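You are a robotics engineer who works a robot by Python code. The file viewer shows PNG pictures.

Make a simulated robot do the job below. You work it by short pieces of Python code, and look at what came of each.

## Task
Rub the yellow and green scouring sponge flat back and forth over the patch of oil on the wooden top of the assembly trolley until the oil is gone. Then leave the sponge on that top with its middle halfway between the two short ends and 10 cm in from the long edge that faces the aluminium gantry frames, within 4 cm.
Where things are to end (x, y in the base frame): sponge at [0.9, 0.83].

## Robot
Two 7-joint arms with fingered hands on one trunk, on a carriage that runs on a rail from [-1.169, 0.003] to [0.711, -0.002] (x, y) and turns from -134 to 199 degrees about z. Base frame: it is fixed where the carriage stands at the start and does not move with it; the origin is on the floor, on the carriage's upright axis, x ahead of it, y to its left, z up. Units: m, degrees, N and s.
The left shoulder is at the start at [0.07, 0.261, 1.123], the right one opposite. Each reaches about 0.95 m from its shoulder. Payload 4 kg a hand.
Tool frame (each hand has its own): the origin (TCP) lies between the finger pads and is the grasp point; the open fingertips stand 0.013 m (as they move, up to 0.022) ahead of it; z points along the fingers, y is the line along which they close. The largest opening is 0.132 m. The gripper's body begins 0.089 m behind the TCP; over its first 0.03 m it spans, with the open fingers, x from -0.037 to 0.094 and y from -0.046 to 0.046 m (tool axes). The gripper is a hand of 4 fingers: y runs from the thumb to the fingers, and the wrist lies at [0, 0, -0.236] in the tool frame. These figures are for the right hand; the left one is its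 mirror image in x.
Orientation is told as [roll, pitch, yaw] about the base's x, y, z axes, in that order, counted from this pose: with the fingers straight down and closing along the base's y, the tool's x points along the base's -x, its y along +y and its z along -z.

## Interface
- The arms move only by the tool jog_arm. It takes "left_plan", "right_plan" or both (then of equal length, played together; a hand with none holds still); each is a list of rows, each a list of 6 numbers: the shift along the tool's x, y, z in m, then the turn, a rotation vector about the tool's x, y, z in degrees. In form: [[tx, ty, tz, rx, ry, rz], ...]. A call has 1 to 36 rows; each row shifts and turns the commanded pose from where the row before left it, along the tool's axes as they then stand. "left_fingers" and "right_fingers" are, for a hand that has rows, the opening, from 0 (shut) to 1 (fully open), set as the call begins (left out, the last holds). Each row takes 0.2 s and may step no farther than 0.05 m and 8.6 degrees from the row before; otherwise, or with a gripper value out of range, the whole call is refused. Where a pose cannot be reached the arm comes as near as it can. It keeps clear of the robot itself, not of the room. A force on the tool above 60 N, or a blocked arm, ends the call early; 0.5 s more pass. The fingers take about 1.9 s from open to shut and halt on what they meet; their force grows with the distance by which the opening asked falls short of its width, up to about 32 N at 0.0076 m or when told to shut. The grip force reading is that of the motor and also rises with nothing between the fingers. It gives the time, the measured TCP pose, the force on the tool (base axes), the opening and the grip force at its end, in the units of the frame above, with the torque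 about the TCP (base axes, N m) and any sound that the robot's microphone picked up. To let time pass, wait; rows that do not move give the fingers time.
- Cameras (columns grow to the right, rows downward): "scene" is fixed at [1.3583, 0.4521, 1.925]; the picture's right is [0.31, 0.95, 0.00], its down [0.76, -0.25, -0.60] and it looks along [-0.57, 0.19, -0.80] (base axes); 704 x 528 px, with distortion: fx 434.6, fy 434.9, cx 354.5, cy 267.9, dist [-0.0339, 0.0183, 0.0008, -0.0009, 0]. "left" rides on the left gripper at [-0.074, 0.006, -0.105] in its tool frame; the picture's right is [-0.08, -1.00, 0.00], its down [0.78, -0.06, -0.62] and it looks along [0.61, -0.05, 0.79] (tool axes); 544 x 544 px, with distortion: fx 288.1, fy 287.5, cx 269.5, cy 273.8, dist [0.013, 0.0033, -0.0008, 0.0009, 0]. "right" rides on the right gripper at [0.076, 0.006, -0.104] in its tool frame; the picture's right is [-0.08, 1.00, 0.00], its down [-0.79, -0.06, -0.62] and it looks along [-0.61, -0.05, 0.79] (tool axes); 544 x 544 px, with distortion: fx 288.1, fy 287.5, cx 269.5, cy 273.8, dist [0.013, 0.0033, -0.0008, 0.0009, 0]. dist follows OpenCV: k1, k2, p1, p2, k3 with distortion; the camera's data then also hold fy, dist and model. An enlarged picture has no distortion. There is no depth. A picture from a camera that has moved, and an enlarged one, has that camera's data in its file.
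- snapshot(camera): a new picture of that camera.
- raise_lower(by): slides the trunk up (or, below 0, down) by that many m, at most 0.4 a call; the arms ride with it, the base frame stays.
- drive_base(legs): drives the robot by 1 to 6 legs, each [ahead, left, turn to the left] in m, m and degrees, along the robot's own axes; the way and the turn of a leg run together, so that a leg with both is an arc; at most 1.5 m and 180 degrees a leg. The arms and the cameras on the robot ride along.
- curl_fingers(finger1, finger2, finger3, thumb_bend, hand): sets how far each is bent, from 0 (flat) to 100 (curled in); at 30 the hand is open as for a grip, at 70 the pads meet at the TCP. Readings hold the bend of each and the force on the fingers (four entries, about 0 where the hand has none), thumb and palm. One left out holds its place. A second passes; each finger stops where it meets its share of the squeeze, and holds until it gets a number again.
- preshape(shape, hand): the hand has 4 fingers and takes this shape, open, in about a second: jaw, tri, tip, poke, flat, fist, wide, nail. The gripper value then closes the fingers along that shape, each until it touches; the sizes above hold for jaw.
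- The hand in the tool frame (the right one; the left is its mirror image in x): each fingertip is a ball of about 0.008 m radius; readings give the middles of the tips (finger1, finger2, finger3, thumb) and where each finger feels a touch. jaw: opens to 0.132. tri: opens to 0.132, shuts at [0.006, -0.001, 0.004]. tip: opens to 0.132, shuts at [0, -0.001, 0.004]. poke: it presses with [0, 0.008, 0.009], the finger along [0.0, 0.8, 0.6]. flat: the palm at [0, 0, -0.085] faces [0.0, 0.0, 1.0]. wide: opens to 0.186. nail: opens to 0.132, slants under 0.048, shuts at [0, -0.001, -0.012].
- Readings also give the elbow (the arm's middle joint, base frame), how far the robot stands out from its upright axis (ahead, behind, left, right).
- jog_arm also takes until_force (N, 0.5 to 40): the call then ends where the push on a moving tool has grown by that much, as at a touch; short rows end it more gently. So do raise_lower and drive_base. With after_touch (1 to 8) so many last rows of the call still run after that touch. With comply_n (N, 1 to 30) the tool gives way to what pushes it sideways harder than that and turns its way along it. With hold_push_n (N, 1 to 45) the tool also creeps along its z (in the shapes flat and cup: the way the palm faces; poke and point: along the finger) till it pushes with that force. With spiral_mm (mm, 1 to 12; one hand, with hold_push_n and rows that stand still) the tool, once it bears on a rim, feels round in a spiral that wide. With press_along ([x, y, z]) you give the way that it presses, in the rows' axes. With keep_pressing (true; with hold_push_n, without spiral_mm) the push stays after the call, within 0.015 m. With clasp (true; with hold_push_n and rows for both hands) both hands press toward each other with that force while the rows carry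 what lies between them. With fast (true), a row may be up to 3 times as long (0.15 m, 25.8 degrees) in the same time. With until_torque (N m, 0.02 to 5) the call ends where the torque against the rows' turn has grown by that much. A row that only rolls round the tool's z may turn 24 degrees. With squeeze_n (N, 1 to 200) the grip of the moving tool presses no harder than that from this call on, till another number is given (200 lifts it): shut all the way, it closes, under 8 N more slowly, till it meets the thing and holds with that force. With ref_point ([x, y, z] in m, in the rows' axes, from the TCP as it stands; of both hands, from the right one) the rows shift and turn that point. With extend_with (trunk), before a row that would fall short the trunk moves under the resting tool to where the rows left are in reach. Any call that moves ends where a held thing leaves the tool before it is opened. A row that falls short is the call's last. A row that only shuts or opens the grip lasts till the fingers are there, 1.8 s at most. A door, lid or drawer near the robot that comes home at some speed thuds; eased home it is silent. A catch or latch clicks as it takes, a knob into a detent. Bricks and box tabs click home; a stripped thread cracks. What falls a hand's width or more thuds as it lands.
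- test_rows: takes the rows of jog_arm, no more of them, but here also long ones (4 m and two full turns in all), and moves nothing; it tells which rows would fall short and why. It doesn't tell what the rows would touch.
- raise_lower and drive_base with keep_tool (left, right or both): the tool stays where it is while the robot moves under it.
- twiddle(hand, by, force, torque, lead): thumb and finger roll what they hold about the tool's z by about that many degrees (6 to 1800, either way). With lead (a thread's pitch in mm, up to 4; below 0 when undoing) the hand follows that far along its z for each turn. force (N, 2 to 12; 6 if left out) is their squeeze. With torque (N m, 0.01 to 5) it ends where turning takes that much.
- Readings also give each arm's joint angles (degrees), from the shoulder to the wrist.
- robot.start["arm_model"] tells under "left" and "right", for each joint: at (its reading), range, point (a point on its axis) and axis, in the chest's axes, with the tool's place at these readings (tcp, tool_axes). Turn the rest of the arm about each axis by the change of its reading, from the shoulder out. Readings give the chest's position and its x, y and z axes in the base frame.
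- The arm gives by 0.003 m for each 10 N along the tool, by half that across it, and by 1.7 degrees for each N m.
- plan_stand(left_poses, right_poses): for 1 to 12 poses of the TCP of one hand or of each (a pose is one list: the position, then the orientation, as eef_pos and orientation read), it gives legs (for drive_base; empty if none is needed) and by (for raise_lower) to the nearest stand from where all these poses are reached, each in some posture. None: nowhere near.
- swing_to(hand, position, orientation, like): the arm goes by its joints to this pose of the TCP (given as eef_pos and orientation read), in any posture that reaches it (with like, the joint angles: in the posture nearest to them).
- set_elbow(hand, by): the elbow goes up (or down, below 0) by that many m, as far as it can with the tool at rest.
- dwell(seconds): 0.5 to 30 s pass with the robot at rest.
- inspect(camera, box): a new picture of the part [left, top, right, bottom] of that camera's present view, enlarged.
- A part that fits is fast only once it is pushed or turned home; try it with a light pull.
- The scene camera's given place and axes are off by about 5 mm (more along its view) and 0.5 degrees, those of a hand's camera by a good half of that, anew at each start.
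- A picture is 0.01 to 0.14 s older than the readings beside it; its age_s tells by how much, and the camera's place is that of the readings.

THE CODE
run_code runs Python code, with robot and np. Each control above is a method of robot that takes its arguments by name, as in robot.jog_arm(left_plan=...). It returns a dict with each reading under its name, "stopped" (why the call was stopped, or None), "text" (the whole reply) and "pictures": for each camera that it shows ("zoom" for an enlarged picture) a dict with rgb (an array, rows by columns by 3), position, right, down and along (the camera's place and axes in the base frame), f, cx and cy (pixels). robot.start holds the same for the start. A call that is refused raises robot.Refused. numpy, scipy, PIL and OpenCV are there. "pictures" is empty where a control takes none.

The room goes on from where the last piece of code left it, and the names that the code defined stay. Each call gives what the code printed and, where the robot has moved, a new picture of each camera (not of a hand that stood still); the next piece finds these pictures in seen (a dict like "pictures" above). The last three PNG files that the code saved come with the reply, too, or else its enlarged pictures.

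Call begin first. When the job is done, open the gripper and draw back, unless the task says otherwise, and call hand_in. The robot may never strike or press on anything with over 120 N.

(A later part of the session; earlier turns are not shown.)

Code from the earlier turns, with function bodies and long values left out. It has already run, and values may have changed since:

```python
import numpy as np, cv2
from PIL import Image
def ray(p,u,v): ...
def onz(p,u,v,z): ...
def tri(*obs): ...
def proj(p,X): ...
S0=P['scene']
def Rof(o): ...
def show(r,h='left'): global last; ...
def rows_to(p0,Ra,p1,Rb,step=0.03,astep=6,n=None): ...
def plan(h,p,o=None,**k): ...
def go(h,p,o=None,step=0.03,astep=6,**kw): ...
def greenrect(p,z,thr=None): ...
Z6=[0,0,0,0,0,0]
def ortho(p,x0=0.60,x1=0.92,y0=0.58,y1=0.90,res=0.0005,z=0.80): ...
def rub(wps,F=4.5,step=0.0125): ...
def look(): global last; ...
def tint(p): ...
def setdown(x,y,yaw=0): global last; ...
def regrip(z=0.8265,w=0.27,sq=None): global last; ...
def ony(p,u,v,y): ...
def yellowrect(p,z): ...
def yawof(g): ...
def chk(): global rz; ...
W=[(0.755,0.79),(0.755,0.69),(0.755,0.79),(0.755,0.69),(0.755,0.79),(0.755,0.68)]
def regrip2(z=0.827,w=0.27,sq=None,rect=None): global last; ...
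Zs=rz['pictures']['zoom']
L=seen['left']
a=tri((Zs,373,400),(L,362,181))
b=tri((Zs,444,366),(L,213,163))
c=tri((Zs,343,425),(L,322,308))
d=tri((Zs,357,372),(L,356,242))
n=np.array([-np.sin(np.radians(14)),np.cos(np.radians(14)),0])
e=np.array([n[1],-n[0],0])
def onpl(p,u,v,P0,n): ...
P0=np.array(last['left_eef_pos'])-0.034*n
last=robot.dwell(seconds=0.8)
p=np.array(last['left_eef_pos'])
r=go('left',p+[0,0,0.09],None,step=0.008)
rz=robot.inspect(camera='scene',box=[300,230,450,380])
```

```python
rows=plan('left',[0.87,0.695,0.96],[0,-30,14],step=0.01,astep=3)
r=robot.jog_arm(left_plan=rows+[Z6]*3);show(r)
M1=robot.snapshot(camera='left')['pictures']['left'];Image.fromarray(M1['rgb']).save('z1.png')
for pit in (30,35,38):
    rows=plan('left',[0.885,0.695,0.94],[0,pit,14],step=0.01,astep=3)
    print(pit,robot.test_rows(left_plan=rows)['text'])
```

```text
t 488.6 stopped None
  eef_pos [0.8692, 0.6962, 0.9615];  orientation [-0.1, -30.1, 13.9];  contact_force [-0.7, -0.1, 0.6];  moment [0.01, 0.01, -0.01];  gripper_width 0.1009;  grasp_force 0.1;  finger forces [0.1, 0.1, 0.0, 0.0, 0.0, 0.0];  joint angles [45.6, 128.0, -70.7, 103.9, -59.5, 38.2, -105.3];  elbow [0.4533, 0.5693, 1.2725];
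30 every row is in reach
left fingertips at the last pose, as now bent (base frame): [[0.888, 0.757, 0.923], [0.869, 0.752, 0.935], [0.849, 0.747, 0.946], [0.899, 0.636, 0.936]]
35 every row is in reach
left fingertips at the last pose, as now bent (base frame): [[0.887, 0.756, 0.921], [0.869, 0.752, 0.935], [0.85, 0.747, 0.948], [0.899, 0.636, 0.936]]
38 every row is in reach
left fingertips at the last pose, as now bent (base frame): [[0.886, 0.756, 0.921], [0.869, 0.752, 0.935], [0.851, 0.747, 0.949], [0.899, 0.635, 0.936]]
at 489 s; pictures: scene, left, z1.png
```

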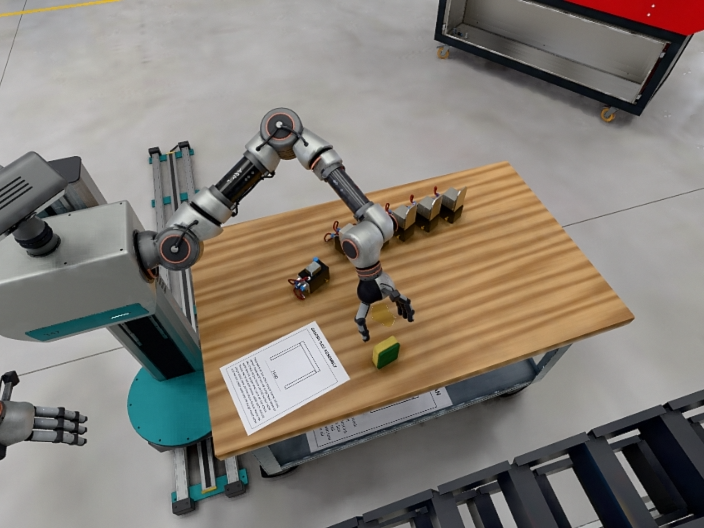

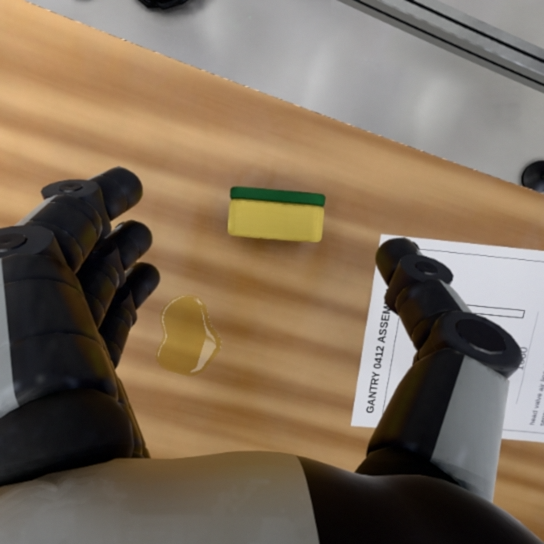

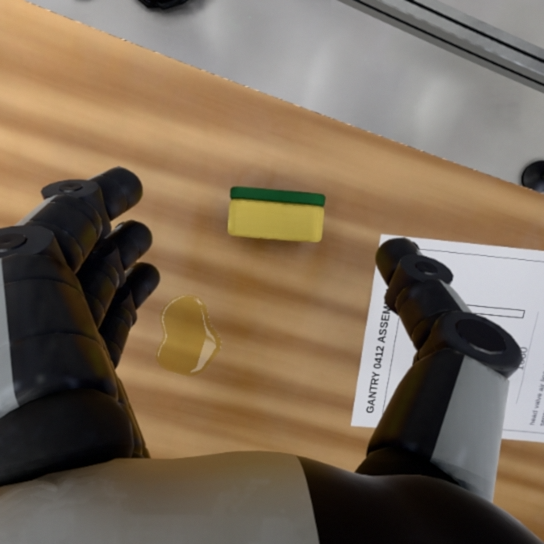

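```python
tp=np.array([onz(M1,u,v,0.895) for u,v in [(230,186),(326,194),(322,242),(227,236)]]);c=tp.mean(0)
d=(tp[0]+tp[3]-tp[1]-tp[2]);yw=np.degrees(np.arctan2(-d[0],d[1]));print(tp,c,yw)
tcp=np.array([c[0],c[1],0.866])-Rof([0,38,yw])@np.array([0,-0.001,0.005]);print(tcp)
r=robot.jog_arm(left_plan=plan('left',[tcp[0],tcp[1],0.945],[0,38,yw],step=0.01,astep=3)+[Z6]*4);show(r)
r=robot.jog_arm(left_plan=plan('left',tcp,[0,38,yw],step=0.005)+[Z6]*3,until_force=3);show(r)
Image.fromarray(robot.snapshot(camera='left')['pictures']['left']['rgb']).save('z1.png')
if not r['stopped']:
    r=robot.jog_arm(left_plan=plan('left',tcp,[0,38,yw],n=1)+[Z6]*3,left_fingers=0.55);show(r)
    r=robot.jog_arm(left_plan=[Z6]*4,left_fingers=0.36)
    r=robot.dwell(seconds=1.2);show(r)
    r=go('left',np.array(r['left_eef_pos'])+[0,0,0.03],None,step=0.005)
```

```text
[[0.9024 0.7305 0.895 ]
 [0.9171 0.6692 0.895 ]
 [0.8866 0.6612 0.895 ]
 [0.871  0.7232 0.895 ]] [0.8943 0.696  0.895 ] 13.838312508973209
[0.897  0.6977 0.8699]
t 494.1 stopped None
  eef_pos [0.8988, 0.6983, 0.9443];  orientation [0.2, 38.3, 14.2];  contact_force [0.8, 0.0, 0.0];  moment [-0.03, -0.02, 0.02];  gripper_width 0.1009;  grasp_force 0.1;  finger forces [0.0, 0.0, 0.0, 0.0, 0.0, 0.1];  joint angles [-47.6, 125.2, -8.4, 48.7, -44.4, 103.8, -115.1];  elbow [0.7697, 0.5655, 1.2376];
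t 497.9 stopped None
  eef_pos [0.8981, 0.6981, 0.869];  orientation [-0.2, 37.8, 13.6];  contact_force [0.6, 0.5, 0.4];  moment [-0.03, 0.0, 0.0];  gripper_width 0.1009;  grasp_force 0.0;  finger forces [0.0, 0.0, 0.1, 0.0, 0.0, 0.0];  joint angles [-57.5, 123.4, -4.7, 49.0, -42.0, 96.3, -114.5];  elbow [0.779, 0.5726, 1.198];
t 499.2 stopped None
  eef_pos [0.8958, 0.6983, 0.8698];  orientation [-0.2, 37.8, 13.6];  contact_force [0.2, -0.1, 0.4];  moment [-0.02, -0.03, -0.02];  gripper_width 0.0676;  grasp_force 0.1;  finger forces [0.1, 0.0, 0.0, 0.1, 0.1, 0.0];  joint angles [-57.1, 123.3, -4.9, 49.2, -42.1, 96.3, -114.5];  elbow [0.7827, 0.5742, 1.2026];
t 501.9 stopped None
  eef_pos [0.8958, 0.6983, 0.8698];  orientation [-0.2, 37.8, 13.6];  contact_force [0.7, -0.7, -0.1];  moment [-0.01, 0.02, 0.0];  gripper_width 0.0396;  grasp_force 1.1;  finger forces [0.0, 0.0, 0.0, 0.1, 0.0, 0.1];  joint angles [-57.1, 123.3, -4.9, 49.2, -42.1, 96.3, -114.5];  elbow [0.7827, 0.5742, 1.2026];
t 503.7 stopped None
  eef_pos [0.8948, 0.6978, 0.8997];  orientation [-0.2, 37.7, 13.6];  contact_force [0.0, 0.2, 0.3];  moment [0.01, 0.01, 0.0];  gripper_width 0.0395;  grasp_force 0.2;  finger forces [0.0, 0.0, 0.1, 0.0, 0.0, 0.0];  joint angles [-52.2, 123.7, -6.5, 50.1, -43.6, 99.0, -114.3];  elbow [0.7736, 0.5729, 1.2192];
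at 504 s; pictures: scene, left, z1.png
```

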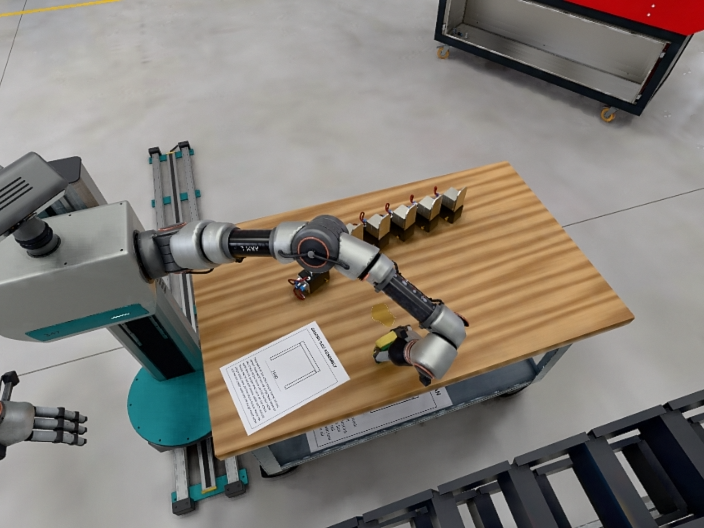

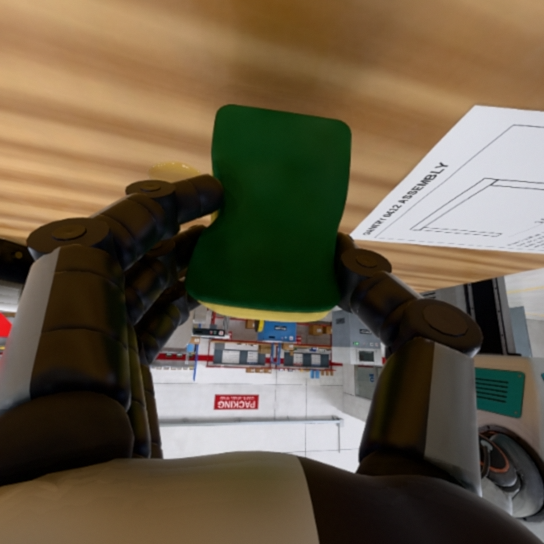

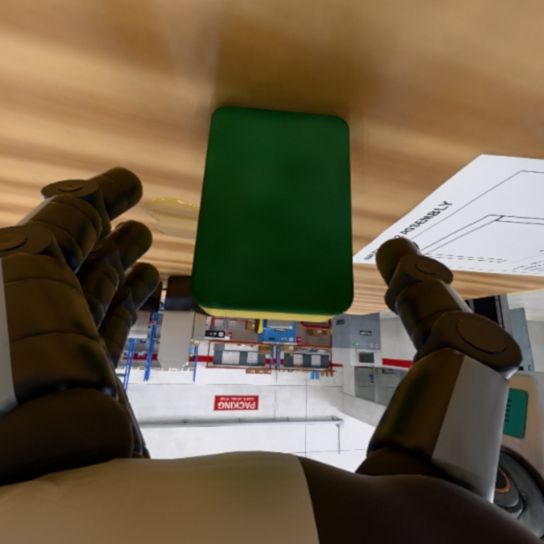

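```python
r=go('left',[0.89,0.70,0.92],None,step=0.008)
rows=plan('left',[0.83,0.72,0.91],[0,-40,5],step=0.01,astep=3);print(len(rows))
t=robot.test_rows(left_plan=rows)['text'];print(t)
assert 'every row' in t
r=robot.jog_arm(left_plan=rows+[Z6]*3);show(r)
assert not r['stopped']
r=go('left',[0.83,0.72,0.857],[0,-40,5],step=0.008)
last=robot.dwell(seconds=0.6);show(last)
r=robot.jog_arm(left_plan=plan('left',[0.83,0.72,0.8315],None,step=0.002),until_force=2.0);show(r)
rz=robot.inspect(camera='scene',box=[320,240,450,380]);Image.fromarray(rz['pictures']['zoom']['rgb']).save('z2.png')
r=robot.jog_arm(left_plan=[Z6]*5,left_fingers=0.72);show(r)
last=robot.dwell(seconds=0.8)
r=go('left',[0.825,0.72,0.90],None,step=0.008)
r=go('left',[0.845,0.722,0.92],[0,0,5],step=0.01,astep=4)
last=robot.dwell(seconds=0.6)
```

```text
t 504.7 stopped None
  eef_pos [0.8906, 0.7, 0.9193];  orientation [-0.2, 37.7, 13.6];  contact_force [0.8, 0.5, -0.3];  moment [-0.01, -0.01, -0.02];  gripper_width 0.0395;  grasp_force 0.4;  finger forces [0.0, 0.0, 0.0, 0.0, 0.0, 0.0];  joint angles [-48.4, 123.6, -8.0, 50.6, -45.0, 100.8, -114.6];  elbow [0.7646, 0.5749, 1.2303];
27
every row is in reach
left fingertips at the last pose, as now bent (base frame): [[0.85, 0.747, 0.922], [0.832, 0.75, 0.907], [0.814, 0.745, 0.893], [0.837, 0.688, 0.908]]
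t 510.8 stopped None
  eef_pos [0.8301, 0.7197, 0.9121];  orientation [0.3, -39.7, 4.8];  contact_force [-0.1, 0.0, 0.1];  moment [-0.02, 0.0, 0.02];  gripper_width 0.0395;  grasp_force 1.1;  finger forces [0.0, 0.0, 0.1, 0.0, 0.0, 0.1];  joint angles [67.0, 129.7, -95.2, 102.2, -48.3, 31.6, -137.6];  elbow [0.3968, 0.5647, 1.2007];
t 512.6 stopped None
  eef_pos [0.8328, 0.7203, 0.8567];  orientation [0.2, -39.8, 4.8];  contact_force [-0.1, 0.7, -0.4];  moment [-0.01, 0.04, 0.03];  gripper_width 0.0395;  grasp_force 0.4;  finger forces [0.0, 0.0, 0.1, 0.1, 0.0, 0.0];  joint angles [72.1, 126.6, -104.8, 100.7, -48.9, 26.6, -141.1];  elbow [0.403, 0.5743, 1.1707];
t 513.2 stopped None
  eef_pos [0.833, 0.7199, 0.8566];  orientation [-0.2, -40.1, 5.2];  contact_force [0.3, -0.1, -0.5];  moment [-0.03, -0.05, -0.03];  gripper_width 0.0395;  grasp_force 0.5;  finger forces [0.0, 0.0, 0.0, 0.0, 0.0, 0.0];  joint angles [72.8, 126.7, -105.2, 100.7, -48.7, 26.6, -141.5];  elbow [0.4015, 0.5755, 1.17];
t 516.2 stopped None
  eef_pos [0.8277, 0.7197, 0.833];  orientation [0.0, -40.3, 5.1];  contact_force [-0.2, 0.7, 0.7];  moment [-0.01, -0.02, 0.0];  gripper_width 0.0395;  grasp_force 1.0;  finger forces [0.0, 0.0, 0.0, 0.0, 0.0, 0.1];  joint angles [76.3, 126.0, -110.5, 99.8, -48.5, 24.7, -144.0];  elbow [0.4026, 0.5768, 1.1554];
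t 518.1 stopped None
  eef_pos [0.8279, 0.7197, 0.8329];  orientation [0.0, -40.3, 5.1];  contact_force [0.6, 0.7, -0.1];  moment [-0.03, 0.02, -0.03];  gripper_width 0.093;  grasp_force 0.0;  finger forces [0.1, 0.0, 0.0, 0.0, 0.1, 0.0];  joint angles [76.2, 126.0, -110.4, 99.8, -48.5, 24.7, -144.0];  elbow [0.4026, 0.5768, 1.1554];
t 521.2 stopped None
  eef_pos [0.8266, 0.7199, 0.8997];  orientation [0.0, -40.2, 5.3];  contact_force [-0.1, 0.3, -0.2];  moment [0.05, 0.0, -0.02];  gripper_width 0.093;  grasp_force 0.0;  finger forces [0.0, 0.1, 0.0, 0.0, 0.0, 0.1];  joint angles [69.5, 129.7, -98.3, 102.0, -48.4, 30.9, -139.2];  elbow [0.3925, 0.5666, 1.1905];
t 523.9 stopped None
  eef_pos [0.8443, 0.7217, 0.9189];  orientation [0.0, 0.0, 5.0];  contact_force [0.3, -0.1, 0.4];  moment [0.01, 0.02, -0.01];  gripper_width 0.093;  grasp_force 0.1;  finger forces [0.0, 0.0, 0.1, 0.0, 0.1, 0.0];  joint angles [21.2, 118.2, -52.7, 84.7, -58.6, 66.9, -115.0];  elbow [0.5559, 0.5995, 1.2697];
at 524 s; pictures: scene, left, z2.png
```

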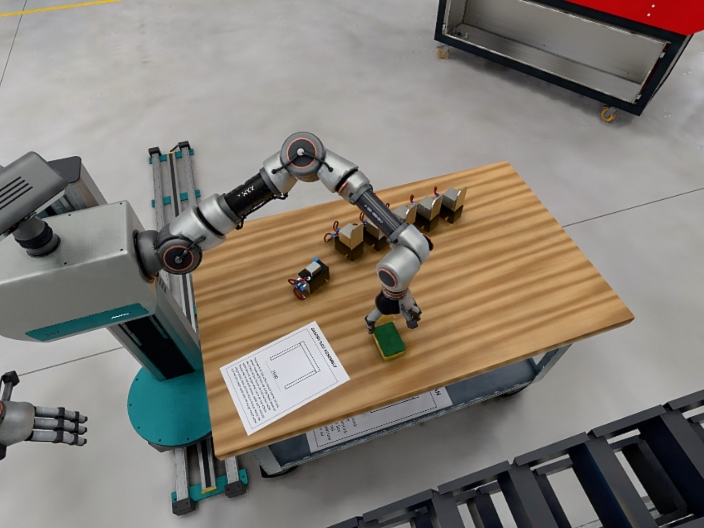

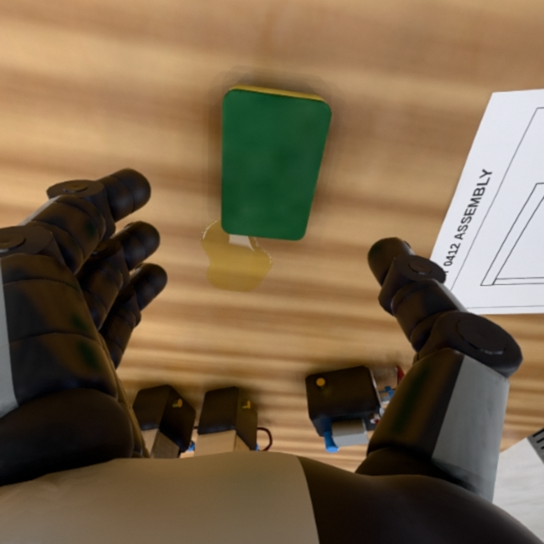

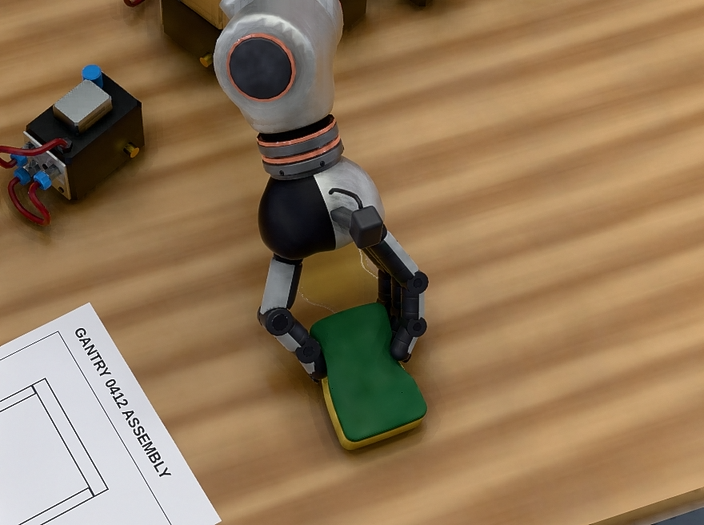

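```python
g=greenrect(seen['left'],0.831);print(g,yawof(g))
assert 88<max(g[2:4])<104
r=go('left',[g[0]/1000,g[1]/1000,0.86],[0,0,yawof(g)],step=0.01)
last=robot.dwell(seconds=0.6)
r=robot.jog_arm(left_plan=plan('left',[g[0]/1000,g[1]/1000,0.8255],[0,0,yawof(g)],step=0.004)+[Z6]*3);show(r)
r=robot.jog_arm(left_plan=[Z6]*5,left_fingers=0.33)
r=robot.dwell(seconds=1.5)
r=robot.jog_arm(left_plan=[Z6]*5,left_fingers=0,squeeze_n=9);r=robot.dwell(seconds=2.5);show(r);print(r['left_fingertips'])
r=robot.jog_arm(left_plan=[Z6]*8,hold_push_n=5);show(r)
r=rub([(0.80,0.72)],F=5,step=0.01)
for x in (0.80,0.71,0.755):
    if last['left_eef_pos'][2]<0.815 or last['stopped']: break
    r=rub([(x,0.665),(x,0.82),(x,0.665),(x,0.82),(x,0.67)],F=5,step=0.022)
chk()
r=rub(W,F=2,step=0.0195);chk()
r=rub([(0.755,0.77),(0.755,0.68)],F=4,step=0.0053);chk()
Image.fromarray(rz['pictures']['zoom']['rgb']).save('z2.png')
```

```text
[848.6 723.6  94.1  64.2   2.7] 2.700000000000003
t 526.0 stopped None
  eef_pos [0.8495, 0.7234, 0.8607];  orientation [-0.3, 0.0, 2.5];  contact_force [-0.1, 0.5, -0.5];  moment [0.04, -0.01, 0.02];  gripper_width 0.093;  grasp_force 0.1;  finger forces [0.0, 0.0, 0.0, 0.0, 0.0, 0.1];  joint angles [19.9, 112.6, -55.1, 83.2, -61.5, 62.1, -116.3];  elbow [0.5684, 0.6118, 1.2383];
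t 529.1 stopped None
  eef_pos [0.8474, 0.7237, 0.8271];  orientation [-0.1, 0.1, 2.4];  contact_force [-0.1, -0.2, -0.1];  moment [-0.01, -0.03, 0.0];  gripper_width 0.093;  grasp_force 0.0;  finger forces [0.1, 0.0, 0.0, 0.0, 0.0, 0.0];  joint angles [19.4, 110.2, -57.3, 83.0, -62.6, 58.6, -115.9];  elbow [0.5745, 0.6181, 1.2235];
t 537.0 stopped None
  eef_pos [0.8469, 0.7226, 0.8276];  orientation [-0.1, 0.1, 2.4];  contact_force [0.1, 0.1, 2.1];  moment [0.01, 0.01, 0.01];  gripper_width 0.0307;  grasp_force 9.2;  finger forces [0.0, 0.0, 0.0, 0.0, 0.0, 0.0];  joint angles [19.4, 110.3, -57.3, 83.0, -62.5, 58.7, -115.9];  elbow [0.5729, 0.6201, 1.2206];
[[-0.0231, 0.0203, 0.0051], [0.0001, 0.0189, 0.0052], [0.0228, 0.0202, 0.0046], [0.001, -0.0285, 0.0042]]
t 538.8 stopped None
  eef_pos [0.8475, 0.7211, 0.8243];  orientation [-0.1, 0.0, 2.4];  contact_force [0.1, -0.3, 4.6];  moment [-0.02, 0.01, -0.01];  gripper_width 0.0307;  grasp_force 8.9;  finger forces [0.0, 0.0, 0.0, 0.1, 0.0, 0.0];  joint angles [19.4, 110.0, -57.5, 83.0, -62.6, 58.4, -115.9];  elbow [0.5776, 0.6225, 1.2207];
t 540.3 stopped None
  eef_pos [0.8008, 0.7218, 0.8237];  orientation [-0.1, -0.1, 2.5];  contact_force [1.8, -0.6, 4.4];  moment [0.02, 0.0, -0.01];  gripper_width 0.0307;  grasp_force 8.8;  finger forces [0.1, 0.0, 0.1, 0.0, 0.0, 0.0];  joint angles [23.9, 115.6, -68.4, 88.6, -58.7, 52.5, -120.0];  elbow [0.5478, 0.6075, 1.2464];
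t 547.0 stopped None
  eef_pos [0.8002, 0.6701, 0.8221];  orientation [0.1, 0.1, 2.4];  contact_force [0.0, 1.5, 4.9];  moment [0.03, -0.05, 0.02];  gripper_width 0.0302;  grasp_force 9.0;  finger forces [0.1, 0.1, 0.1, 0.0, 0.0, 0.0];  joint angles [22.2, 118.4, -66.6, 98.7, -63.0, 48.9, -110.8];  elbow [0.5466, 0.6002, 1.2662];
t 553.9 stopped None
  eef_pos [0.7101, 0.6698, 0.8221];  orientation [0.0, 0.1, 2.4];  contact_force [-0.1, 2.0, 5.9];  moment [0.03, 0.03, 0.05];  gripper_width 0.0302;  grasp_force 9.4;  finger forces [0.0, 0.1, 0.0, 0.1, 0.0, 0.0];  joint angles [31.0, 127.3, -84.0, 106.0, -60.9, 42.0, -120.1];  elbow [0.4954, 0.5739, 1.2929];
t 560.3 stopped None
  eef_pos [0.7554, 0.669, 0.8218];  orientation [0.1, 0.0, 2.4];  contact_force [-0.2, 2.2, 5.0];  moment [0.01, -0.01, -0.02];  gripper_width 0.0302;  grasp_force 9.0;  finger forces [0.0, 0.1, 0.1, 0.0, 0.0, 0.0];  joint angles [27.2, 123.0, -75.9, 102.9, -61.9, 45.1, -115.0];  elbow [0.5178, 0.5898, 1.2811];
TINT [array([0.853, 0.83 , 0.46 ]), array([0.839, 0.819, 0.471])]
t 567.4 stopped None
  eef_pos [0.7538, 0.68, 0.826];  orientation [0.1, 0.1, 2.3];  contact_force [-0.2, 0.6, 3.4];  moment [-0.01, 0.03, -0.01];  gripper_width 0.0302;  grasp_force 8.6;  finger forces [0.1, 0.0, 0.0, 0.1, 0.0, 0.1];  joint angles [28.3, 122.8, -76.4, 100.9, -61.0, 46.6, -117.2];  elbow [0.5151, 0.5887, 1.2778];
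TINT [array([0.814, 0.786, 0.417]), array([0.792, 0.764, 0.418])]
t 574.6 stopped None
  eef_pos [0.7553, 0.681, 0.822];  orientation [0.1, 0.0, 2.3];  contact_force [0.5, 2.0, 3.2];  moment [0.04, 0.0, 0.0];  gripper_width 0.0302;  grasp_force 9.0;  finger forces [0.0, 0.1, 0.1, 0.1, 0.0, 0.0];  joint angles [28.2, 122.3, -76.3, 100.6, -61.2, 46.6, -116.9];  elbow [0.5176, 0.5915, 1.2785];
TINT [array([0.799, 0.77 , 0.422]), array([0.77 , 0.749, 0.422])]
at 575 s; pictures: scene, left, z2.png
```

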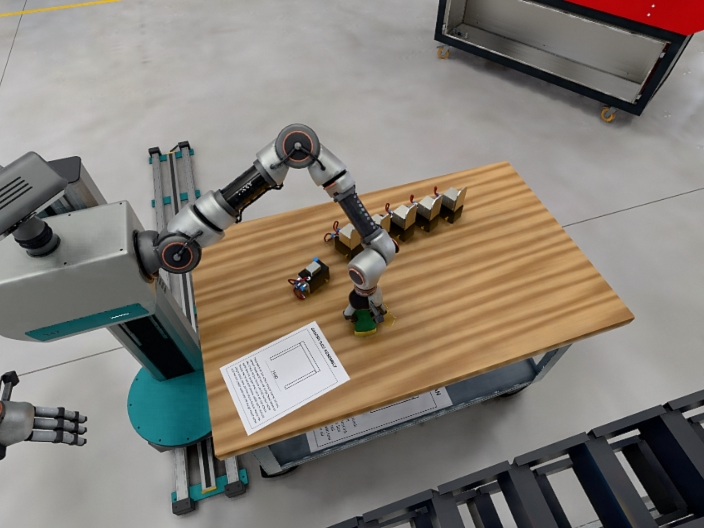

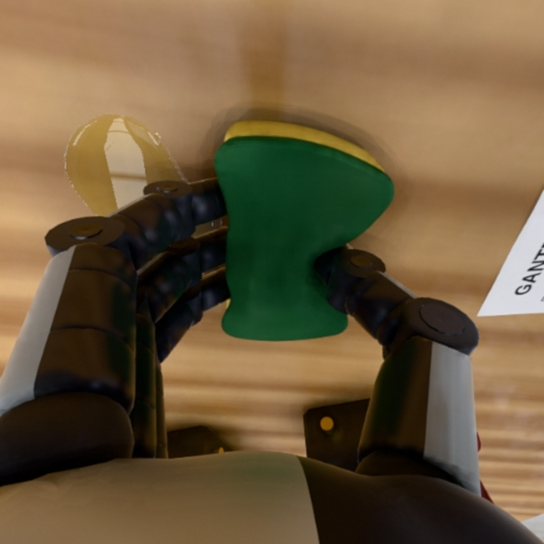

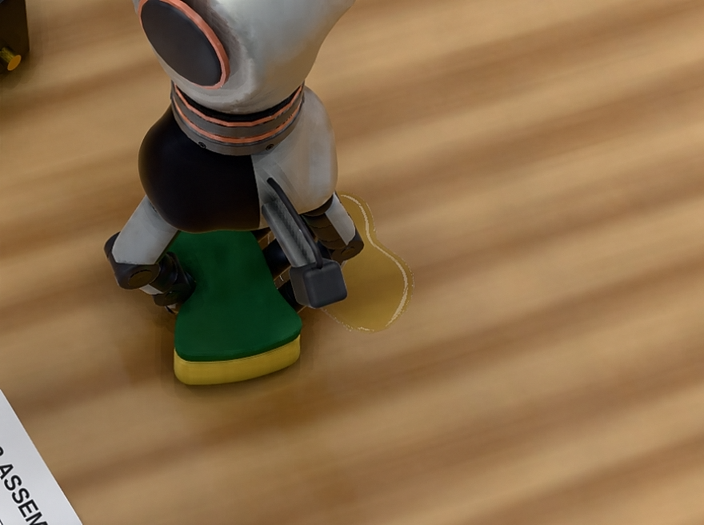

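```python
r=robot.jog_arm(left_plan=[[0,0,-0.002,0,0,0]]*2+[Z6]*3,left_fingers=0.31);show(r)
last=robot.dwell(seconds=1.0)
p=np.array(last['left_eef_pos'])
r=go('left',p+[0,0,0.035],None,step=0.005)
assert not r['stopped']
s=robot.snapshot(camera='left')['pictures']['left'];print(greenrect(s,r['left_eef_pos'][2]+0.007),r['left_eef_pos'])
r=go('left',[0.897,0.833,0.86],[0,0,2],step=0.015)
assert not r['stopped']
last=robot.dwell(seconds=0.8);show(last)
r=robot.jog_arm(left_plan=plan('left',[0.897,0.833,0.817],[0,0,2],step=0.002),until_force=1.5);show(r)
r=robot.jog_arm(left_plan=[Z6]*4,left_fingers=0.45)
r=robot.jog_arm(left_plan=[Z6]*4,left_fingers=0.75)
last=robot.dwell(seconds=0.8)
r=go('left',np.array(last['left_eef_pos'])+[0,0,0.08],None,step=0.008)
last=robot.dwell(seconds=0.8);show(last)
s=robot.snapshot(camera='left')['pictures']['left'];print(greenrect(s,0.831))
```

```text
t 576.1 stopped None
  eef_pos [0.7564, 0.6814, 0.8266];  orientation [-0.1, 0.1, 2.4];  contact_force [0.3, 1.1, 1.5];  moment [0.0, 0.01, 0.03];  gripper_width 0.041;  grasp_force 6.1;  finger forces [0.0, 0.0, 0.0, 0.0, 0.0, 0.0];  joint angles [28.3, 122.6, -76.1, 100.6, -60.9, 47.0, -117.2];  elbow [0.517, 0.5923, 1.2751];
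t 579.2 stopped None
  eef_pos [0.754, 0.6803, 0.86];  orientation [-0.1, 0.1, 2.4];  contact_force [-0.3, -0.4, 1.2];  moment [0.0, 0.0, -0.01];  gripper_width 0.0386;  grasp_force 1.6;  finger forces [0.1, 0.0, 0.1, 0.1, 0.0, 0.1];  joint angles [29.2, 126.0, -73.8, 101.5, -59.2, 50.8, -118.2];  elbow [0.5065, 0.577, 1.294];
[759.4 676.4  94.1  59.    2.2] [0.754, 0.6803, 0.86]
t 582.6 stopped None
  eef_pos [0.8967, 0.8346, 0.8597];  orientation [0.3, 0.2, 2.5];  contact_force [1.0, -0.2, -0.6];  moment [-0.02, 0.0, 0.0];  gripper_width 0.0415;  grasp_force 2.8;  finger forces [0.1, 0.0, 0.0, 0.1, 0.0, 0.0];  joint angles [17.8, 84.8, -10.6, 45.2, -98.8, 91.7, -131.4];  elbow [0.6325, 0.6291, 1.0885];
t 583.4 stopped None
  eef_pos [0.8971, 0.8352, 0.8602];  orientation [0.3, 0.2, 2.5];  contact_force [-0.1, -0.4, -0.6];  moment [-0.01, 0.01, 0.03];  gripper_width 0.0415;  grasp_force 3.5;  finger forces [0.0, 0.0, 0.0, 0.0, 0.1, 0.1];  joint angles [17.8, 84.9, -10.7, 45.3, -98.8, 91.7, -131.3];  elbow [0.6362, 0.6296, 1.0902];
t 587.8 stopped stopped in row 19 (left hand): the force on the tool changed by as much as was asked; the commanded pose now lies on the row's line, as far along as the tool got
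  eef_pos [0.897, 0.8334, 0.8265];  orientation [0.1, -0.1, 1.9];  contact_force [0.6, -0.2, 0.6];  moment [-0.01, 0.01, 0.04];  gripper_width 0.0415;  grasp_force 3.1;  finger forces [0.1, 0.0, 0.0, 0.0, 0.0, 0.1];  joint angles [12.9, 84.0, -11.1, 45.3, -95.4, 87.1, -131.4];  elbow [0.6349, 0.6288, 1.0811];
t 594.7 stopped None
  eef_pos [0.8962, 0.8323, 0.907];  orientation [0.1, -0.2, 1.9];  contact_force [-1.1, -0.6, 0.2];  moment [0.0, -0.01, 0.02];  gripper_width 0.0988;  grasp_force 0.0;  finger forces [0.1, 0.0, 0.1, 0.1, 0.0, 0.0];  joint angles [23.1, 86.7, -10.0, 46.7, -101.2, 97.1, -131.2];  elbow [0.6306, 0.6323, 1.1059];
t 595.5 stopped None
  eef_pos [0.8962, 0.8322, 0.9068];  orientation [0.1, -0.2, 1.9];  contact_force [0.9, 0.0, -0.1];  moment [-0.01, -0.01, -0.01];  gripper_width 0.0988;  grasp_force 0.1;  finger forces [0.0, 0.1, 0.0, 0.0, 0.0, 0.1];  joint angles [23.2, 86.6, -10.0, 46.7, -101.3, 97.2, -131.2];  elbow [0.6306, 0.6323, 1.1059];
[899.  834.3  94.3  64.    1.9]
at 595 s; pictures: scene, left
```

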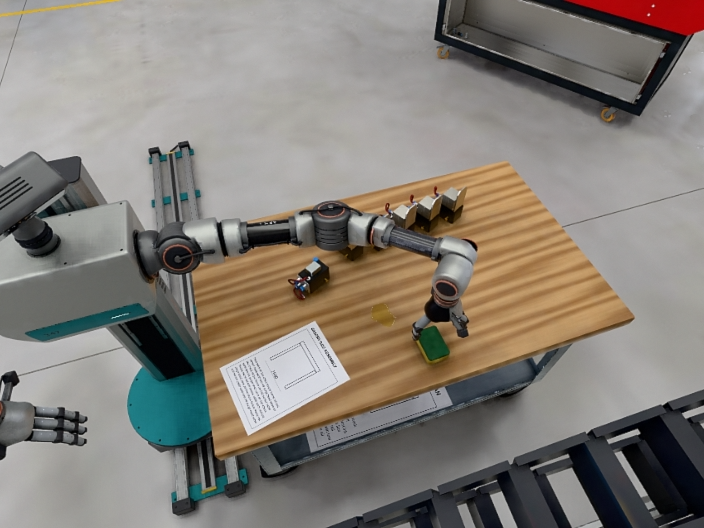

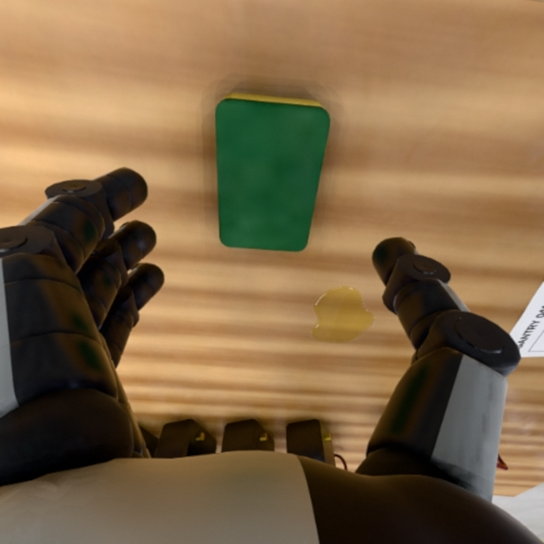

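```python
r=go('left',[0.89,0.80,1.06],[0,0,2],step=0.015,left_fingers=1.0)
rows=plan('left',[0.95,0.42,1.12],[0,0,2],step=0.02)
t=robot.test_rows(left_plan=rows)['text'];print(t)
if 'every row' in t:
    r=robot.jog_arm(left_plan=rows+[Z6]*3);show(r)
F=robot.snapshot(camera='scene')['pictures']['scene']
a=cv2.resize(F['rgb'][150:470,180:650],None,fx=1.6,fy=1.6,interpolation=cv2.INTER_CUBIC);b=cv2.resize(S0['rgb'][150:470,180:650],None,fx=1.6,fy=1.6,interpolation=cv2.INTER_CUBIC)
Image.fromarray(np.vstack([a,b])).save('z1.png')
FZ=robot.inspect(camera='scene',box=[340,270,470,380])['pictures']['zoom'];Image.fromarray(FZ['rgb']).save('z2.png')
print(greenrect(FZ,0.831))
```

```text
t 598.6 stopped None
  eef_pos [0.8927, 0.7991, 1.0597];  orientation [-0.4, 0.0, 2.1];  contact_force [-0.3, -0.3, -0.4];  moment [0.02, -0.02, 0.0];  gripper_width 0.132;  grasp_force 0.1;  finger forces [0.1, 0.0, 0.0, 0.0, 0.0, 0.0];  joint angles [137.4, 85.3, -106.4, 49.1, -108.5, 115.6, -129.1];  elbow [0.6408, 0.631, 1.1649];
left hand would fall short: row 3, 4, 5, 6, 7, 8, 9, 10, 12 (row 3: joint 1, 6 at its end (1 is at the shoulder); short by 0.019 m and 0.0 degrees; another posture of the arm reaches the last pose; with extend_with the robot looks for a place from which the rows are in reach)
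left fingertips at the last pose, as now bent (base frame): [[0.97, 0.496, 1.113], [0.947, 0.495, 1.112], [0.924, 0.494, 1.112], [0.952, 0.345, 1.114]]
[891.7 834.1  96.1  66.    2.2]
at 599 s; pictures: scene, left, z1.png, z2.png
```

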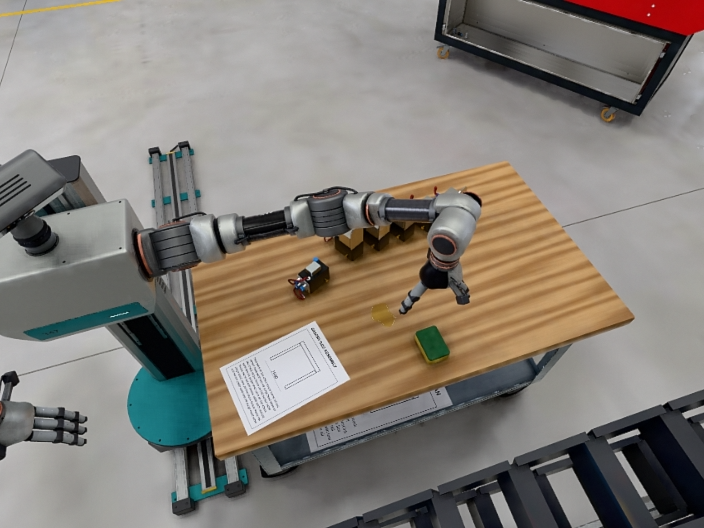

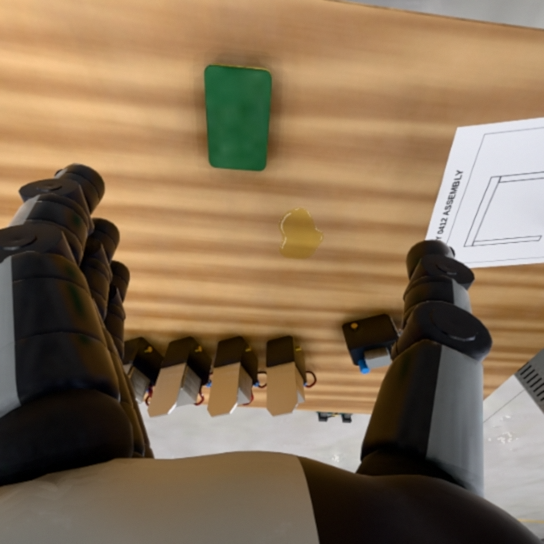

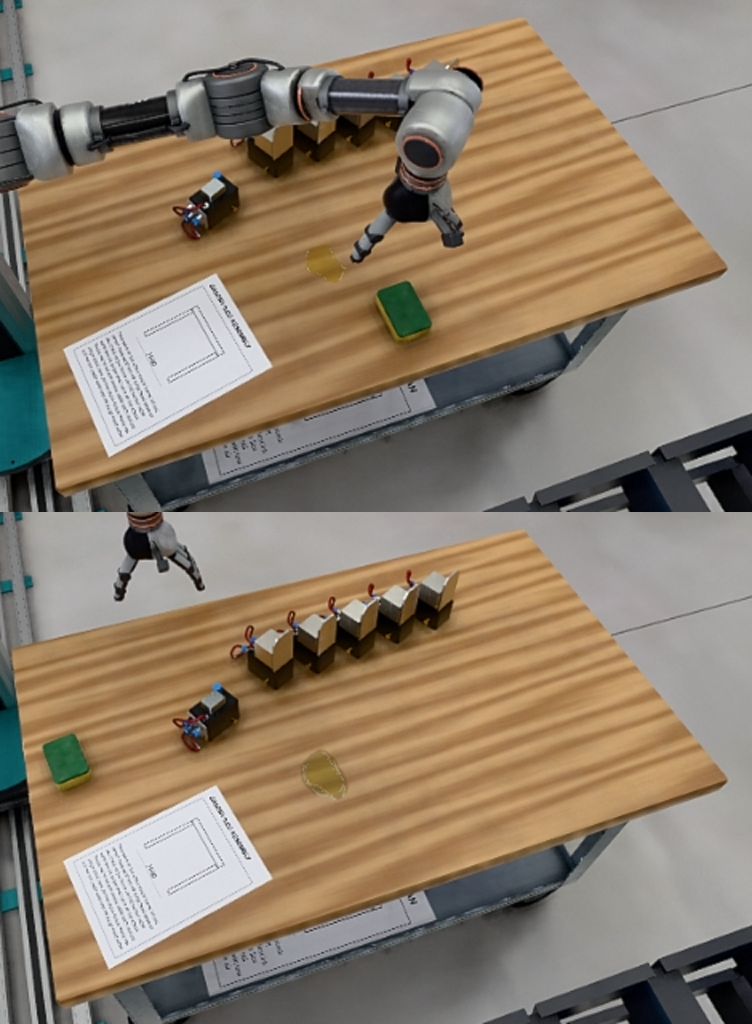

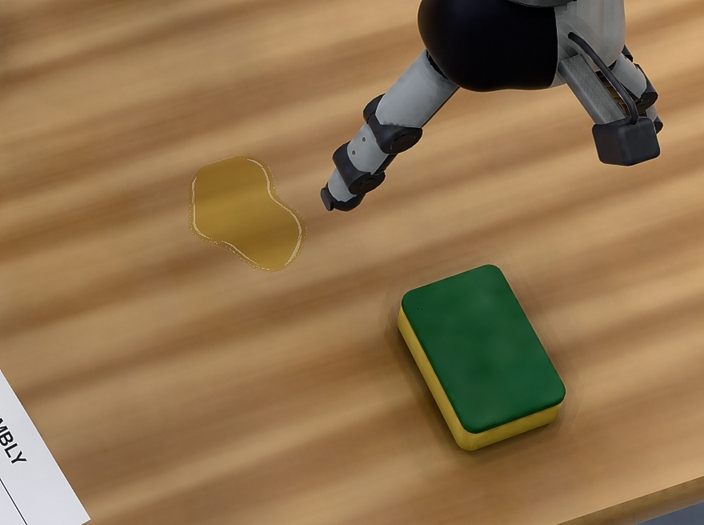

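```python
r=robot.raise_lower(by=0.2);show(r)
F=robot.snapshot(camera='scene')['pictures']['scene']
a=cv2.resize(F['rgb'][150:470,180:650],None,fx=1.6,fy=1.6,interpolation=cv2.INTER_CUBIC)
Image.fromarray(np.vstack([a,b])).save('z1.png')
```

```text
t 601.7 stopped None
  eef_pos [0.8925, 0.8017, 1.2578];  orientation [-0.4, 0.1, 2.1];  contact_force [-0.6, 0.0, 0.3];  moment [0.01, -0.01, -0.01];  gripper_width 0.132;  grasp_force 0.0;  finger forces [0.0, 0.0, 0.1, 0.0, 0.0, 0.0];  joint angles [138.4, 85.3, -107.6, 49.1, -108.3, 115.5, -129.1];  elbow [0.6412, 0.6291, 1.3648];
at 602 s; pictures: scene, right, left, z1.png
```

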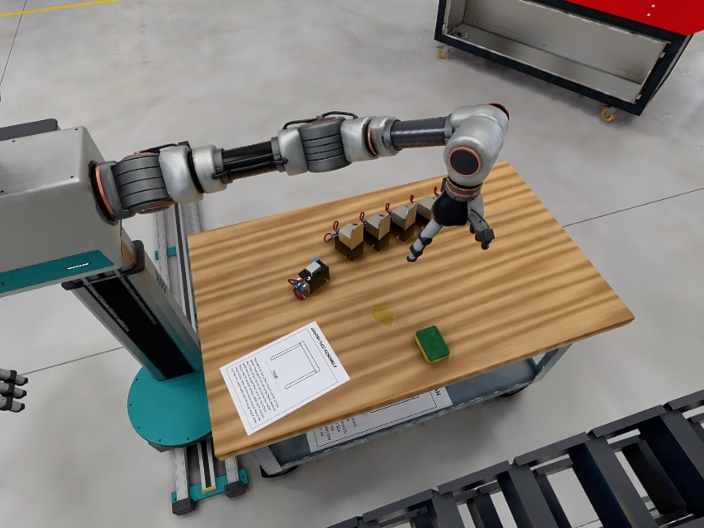

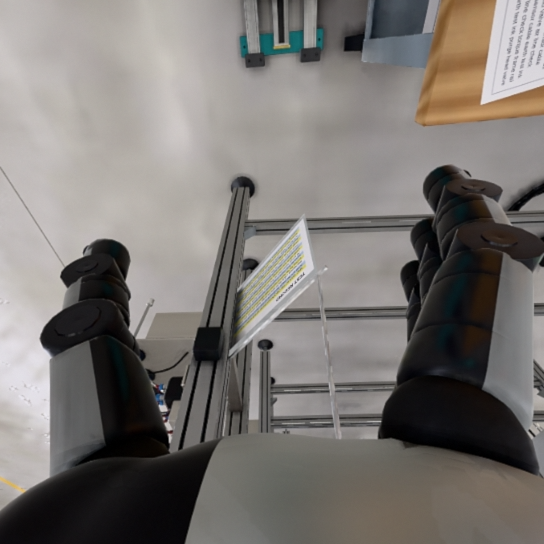

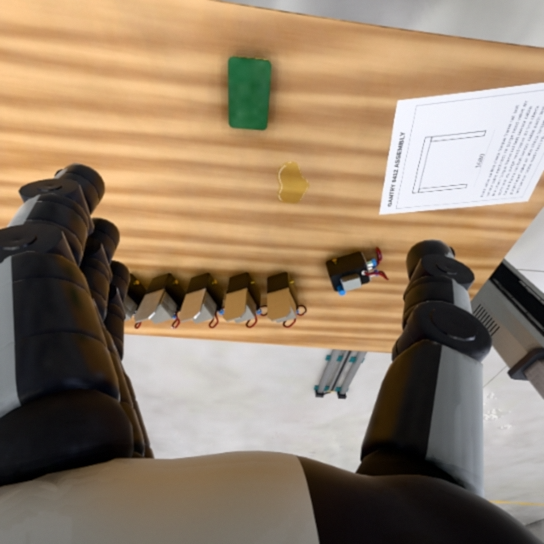

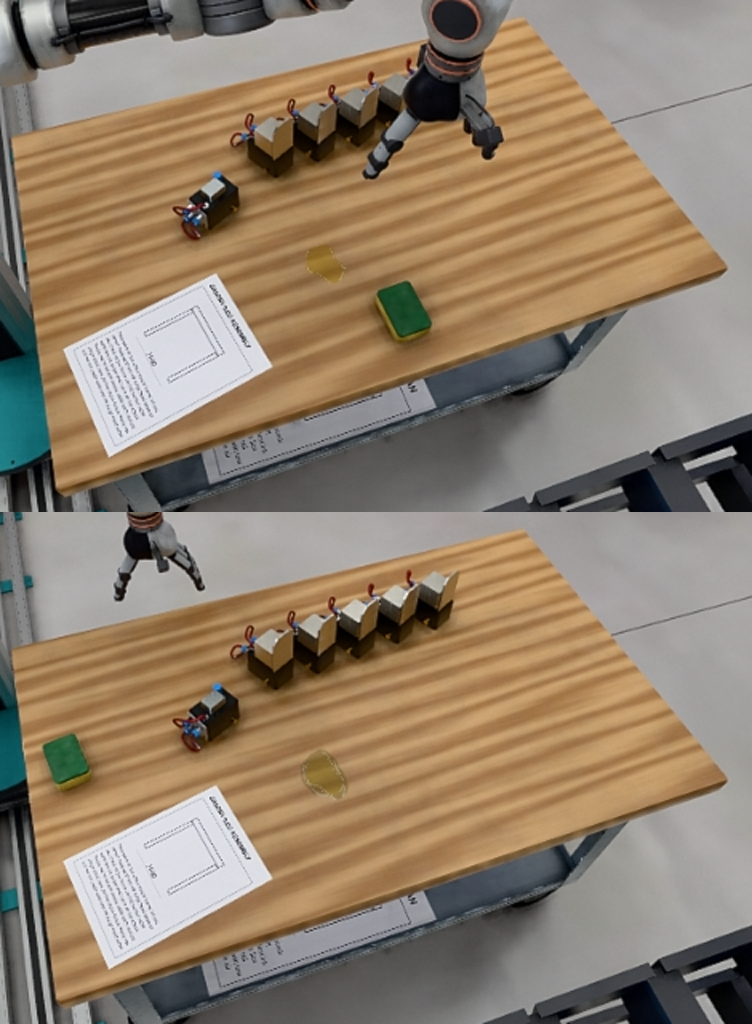

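Request:
hand_in()

```text
Handed in.
```

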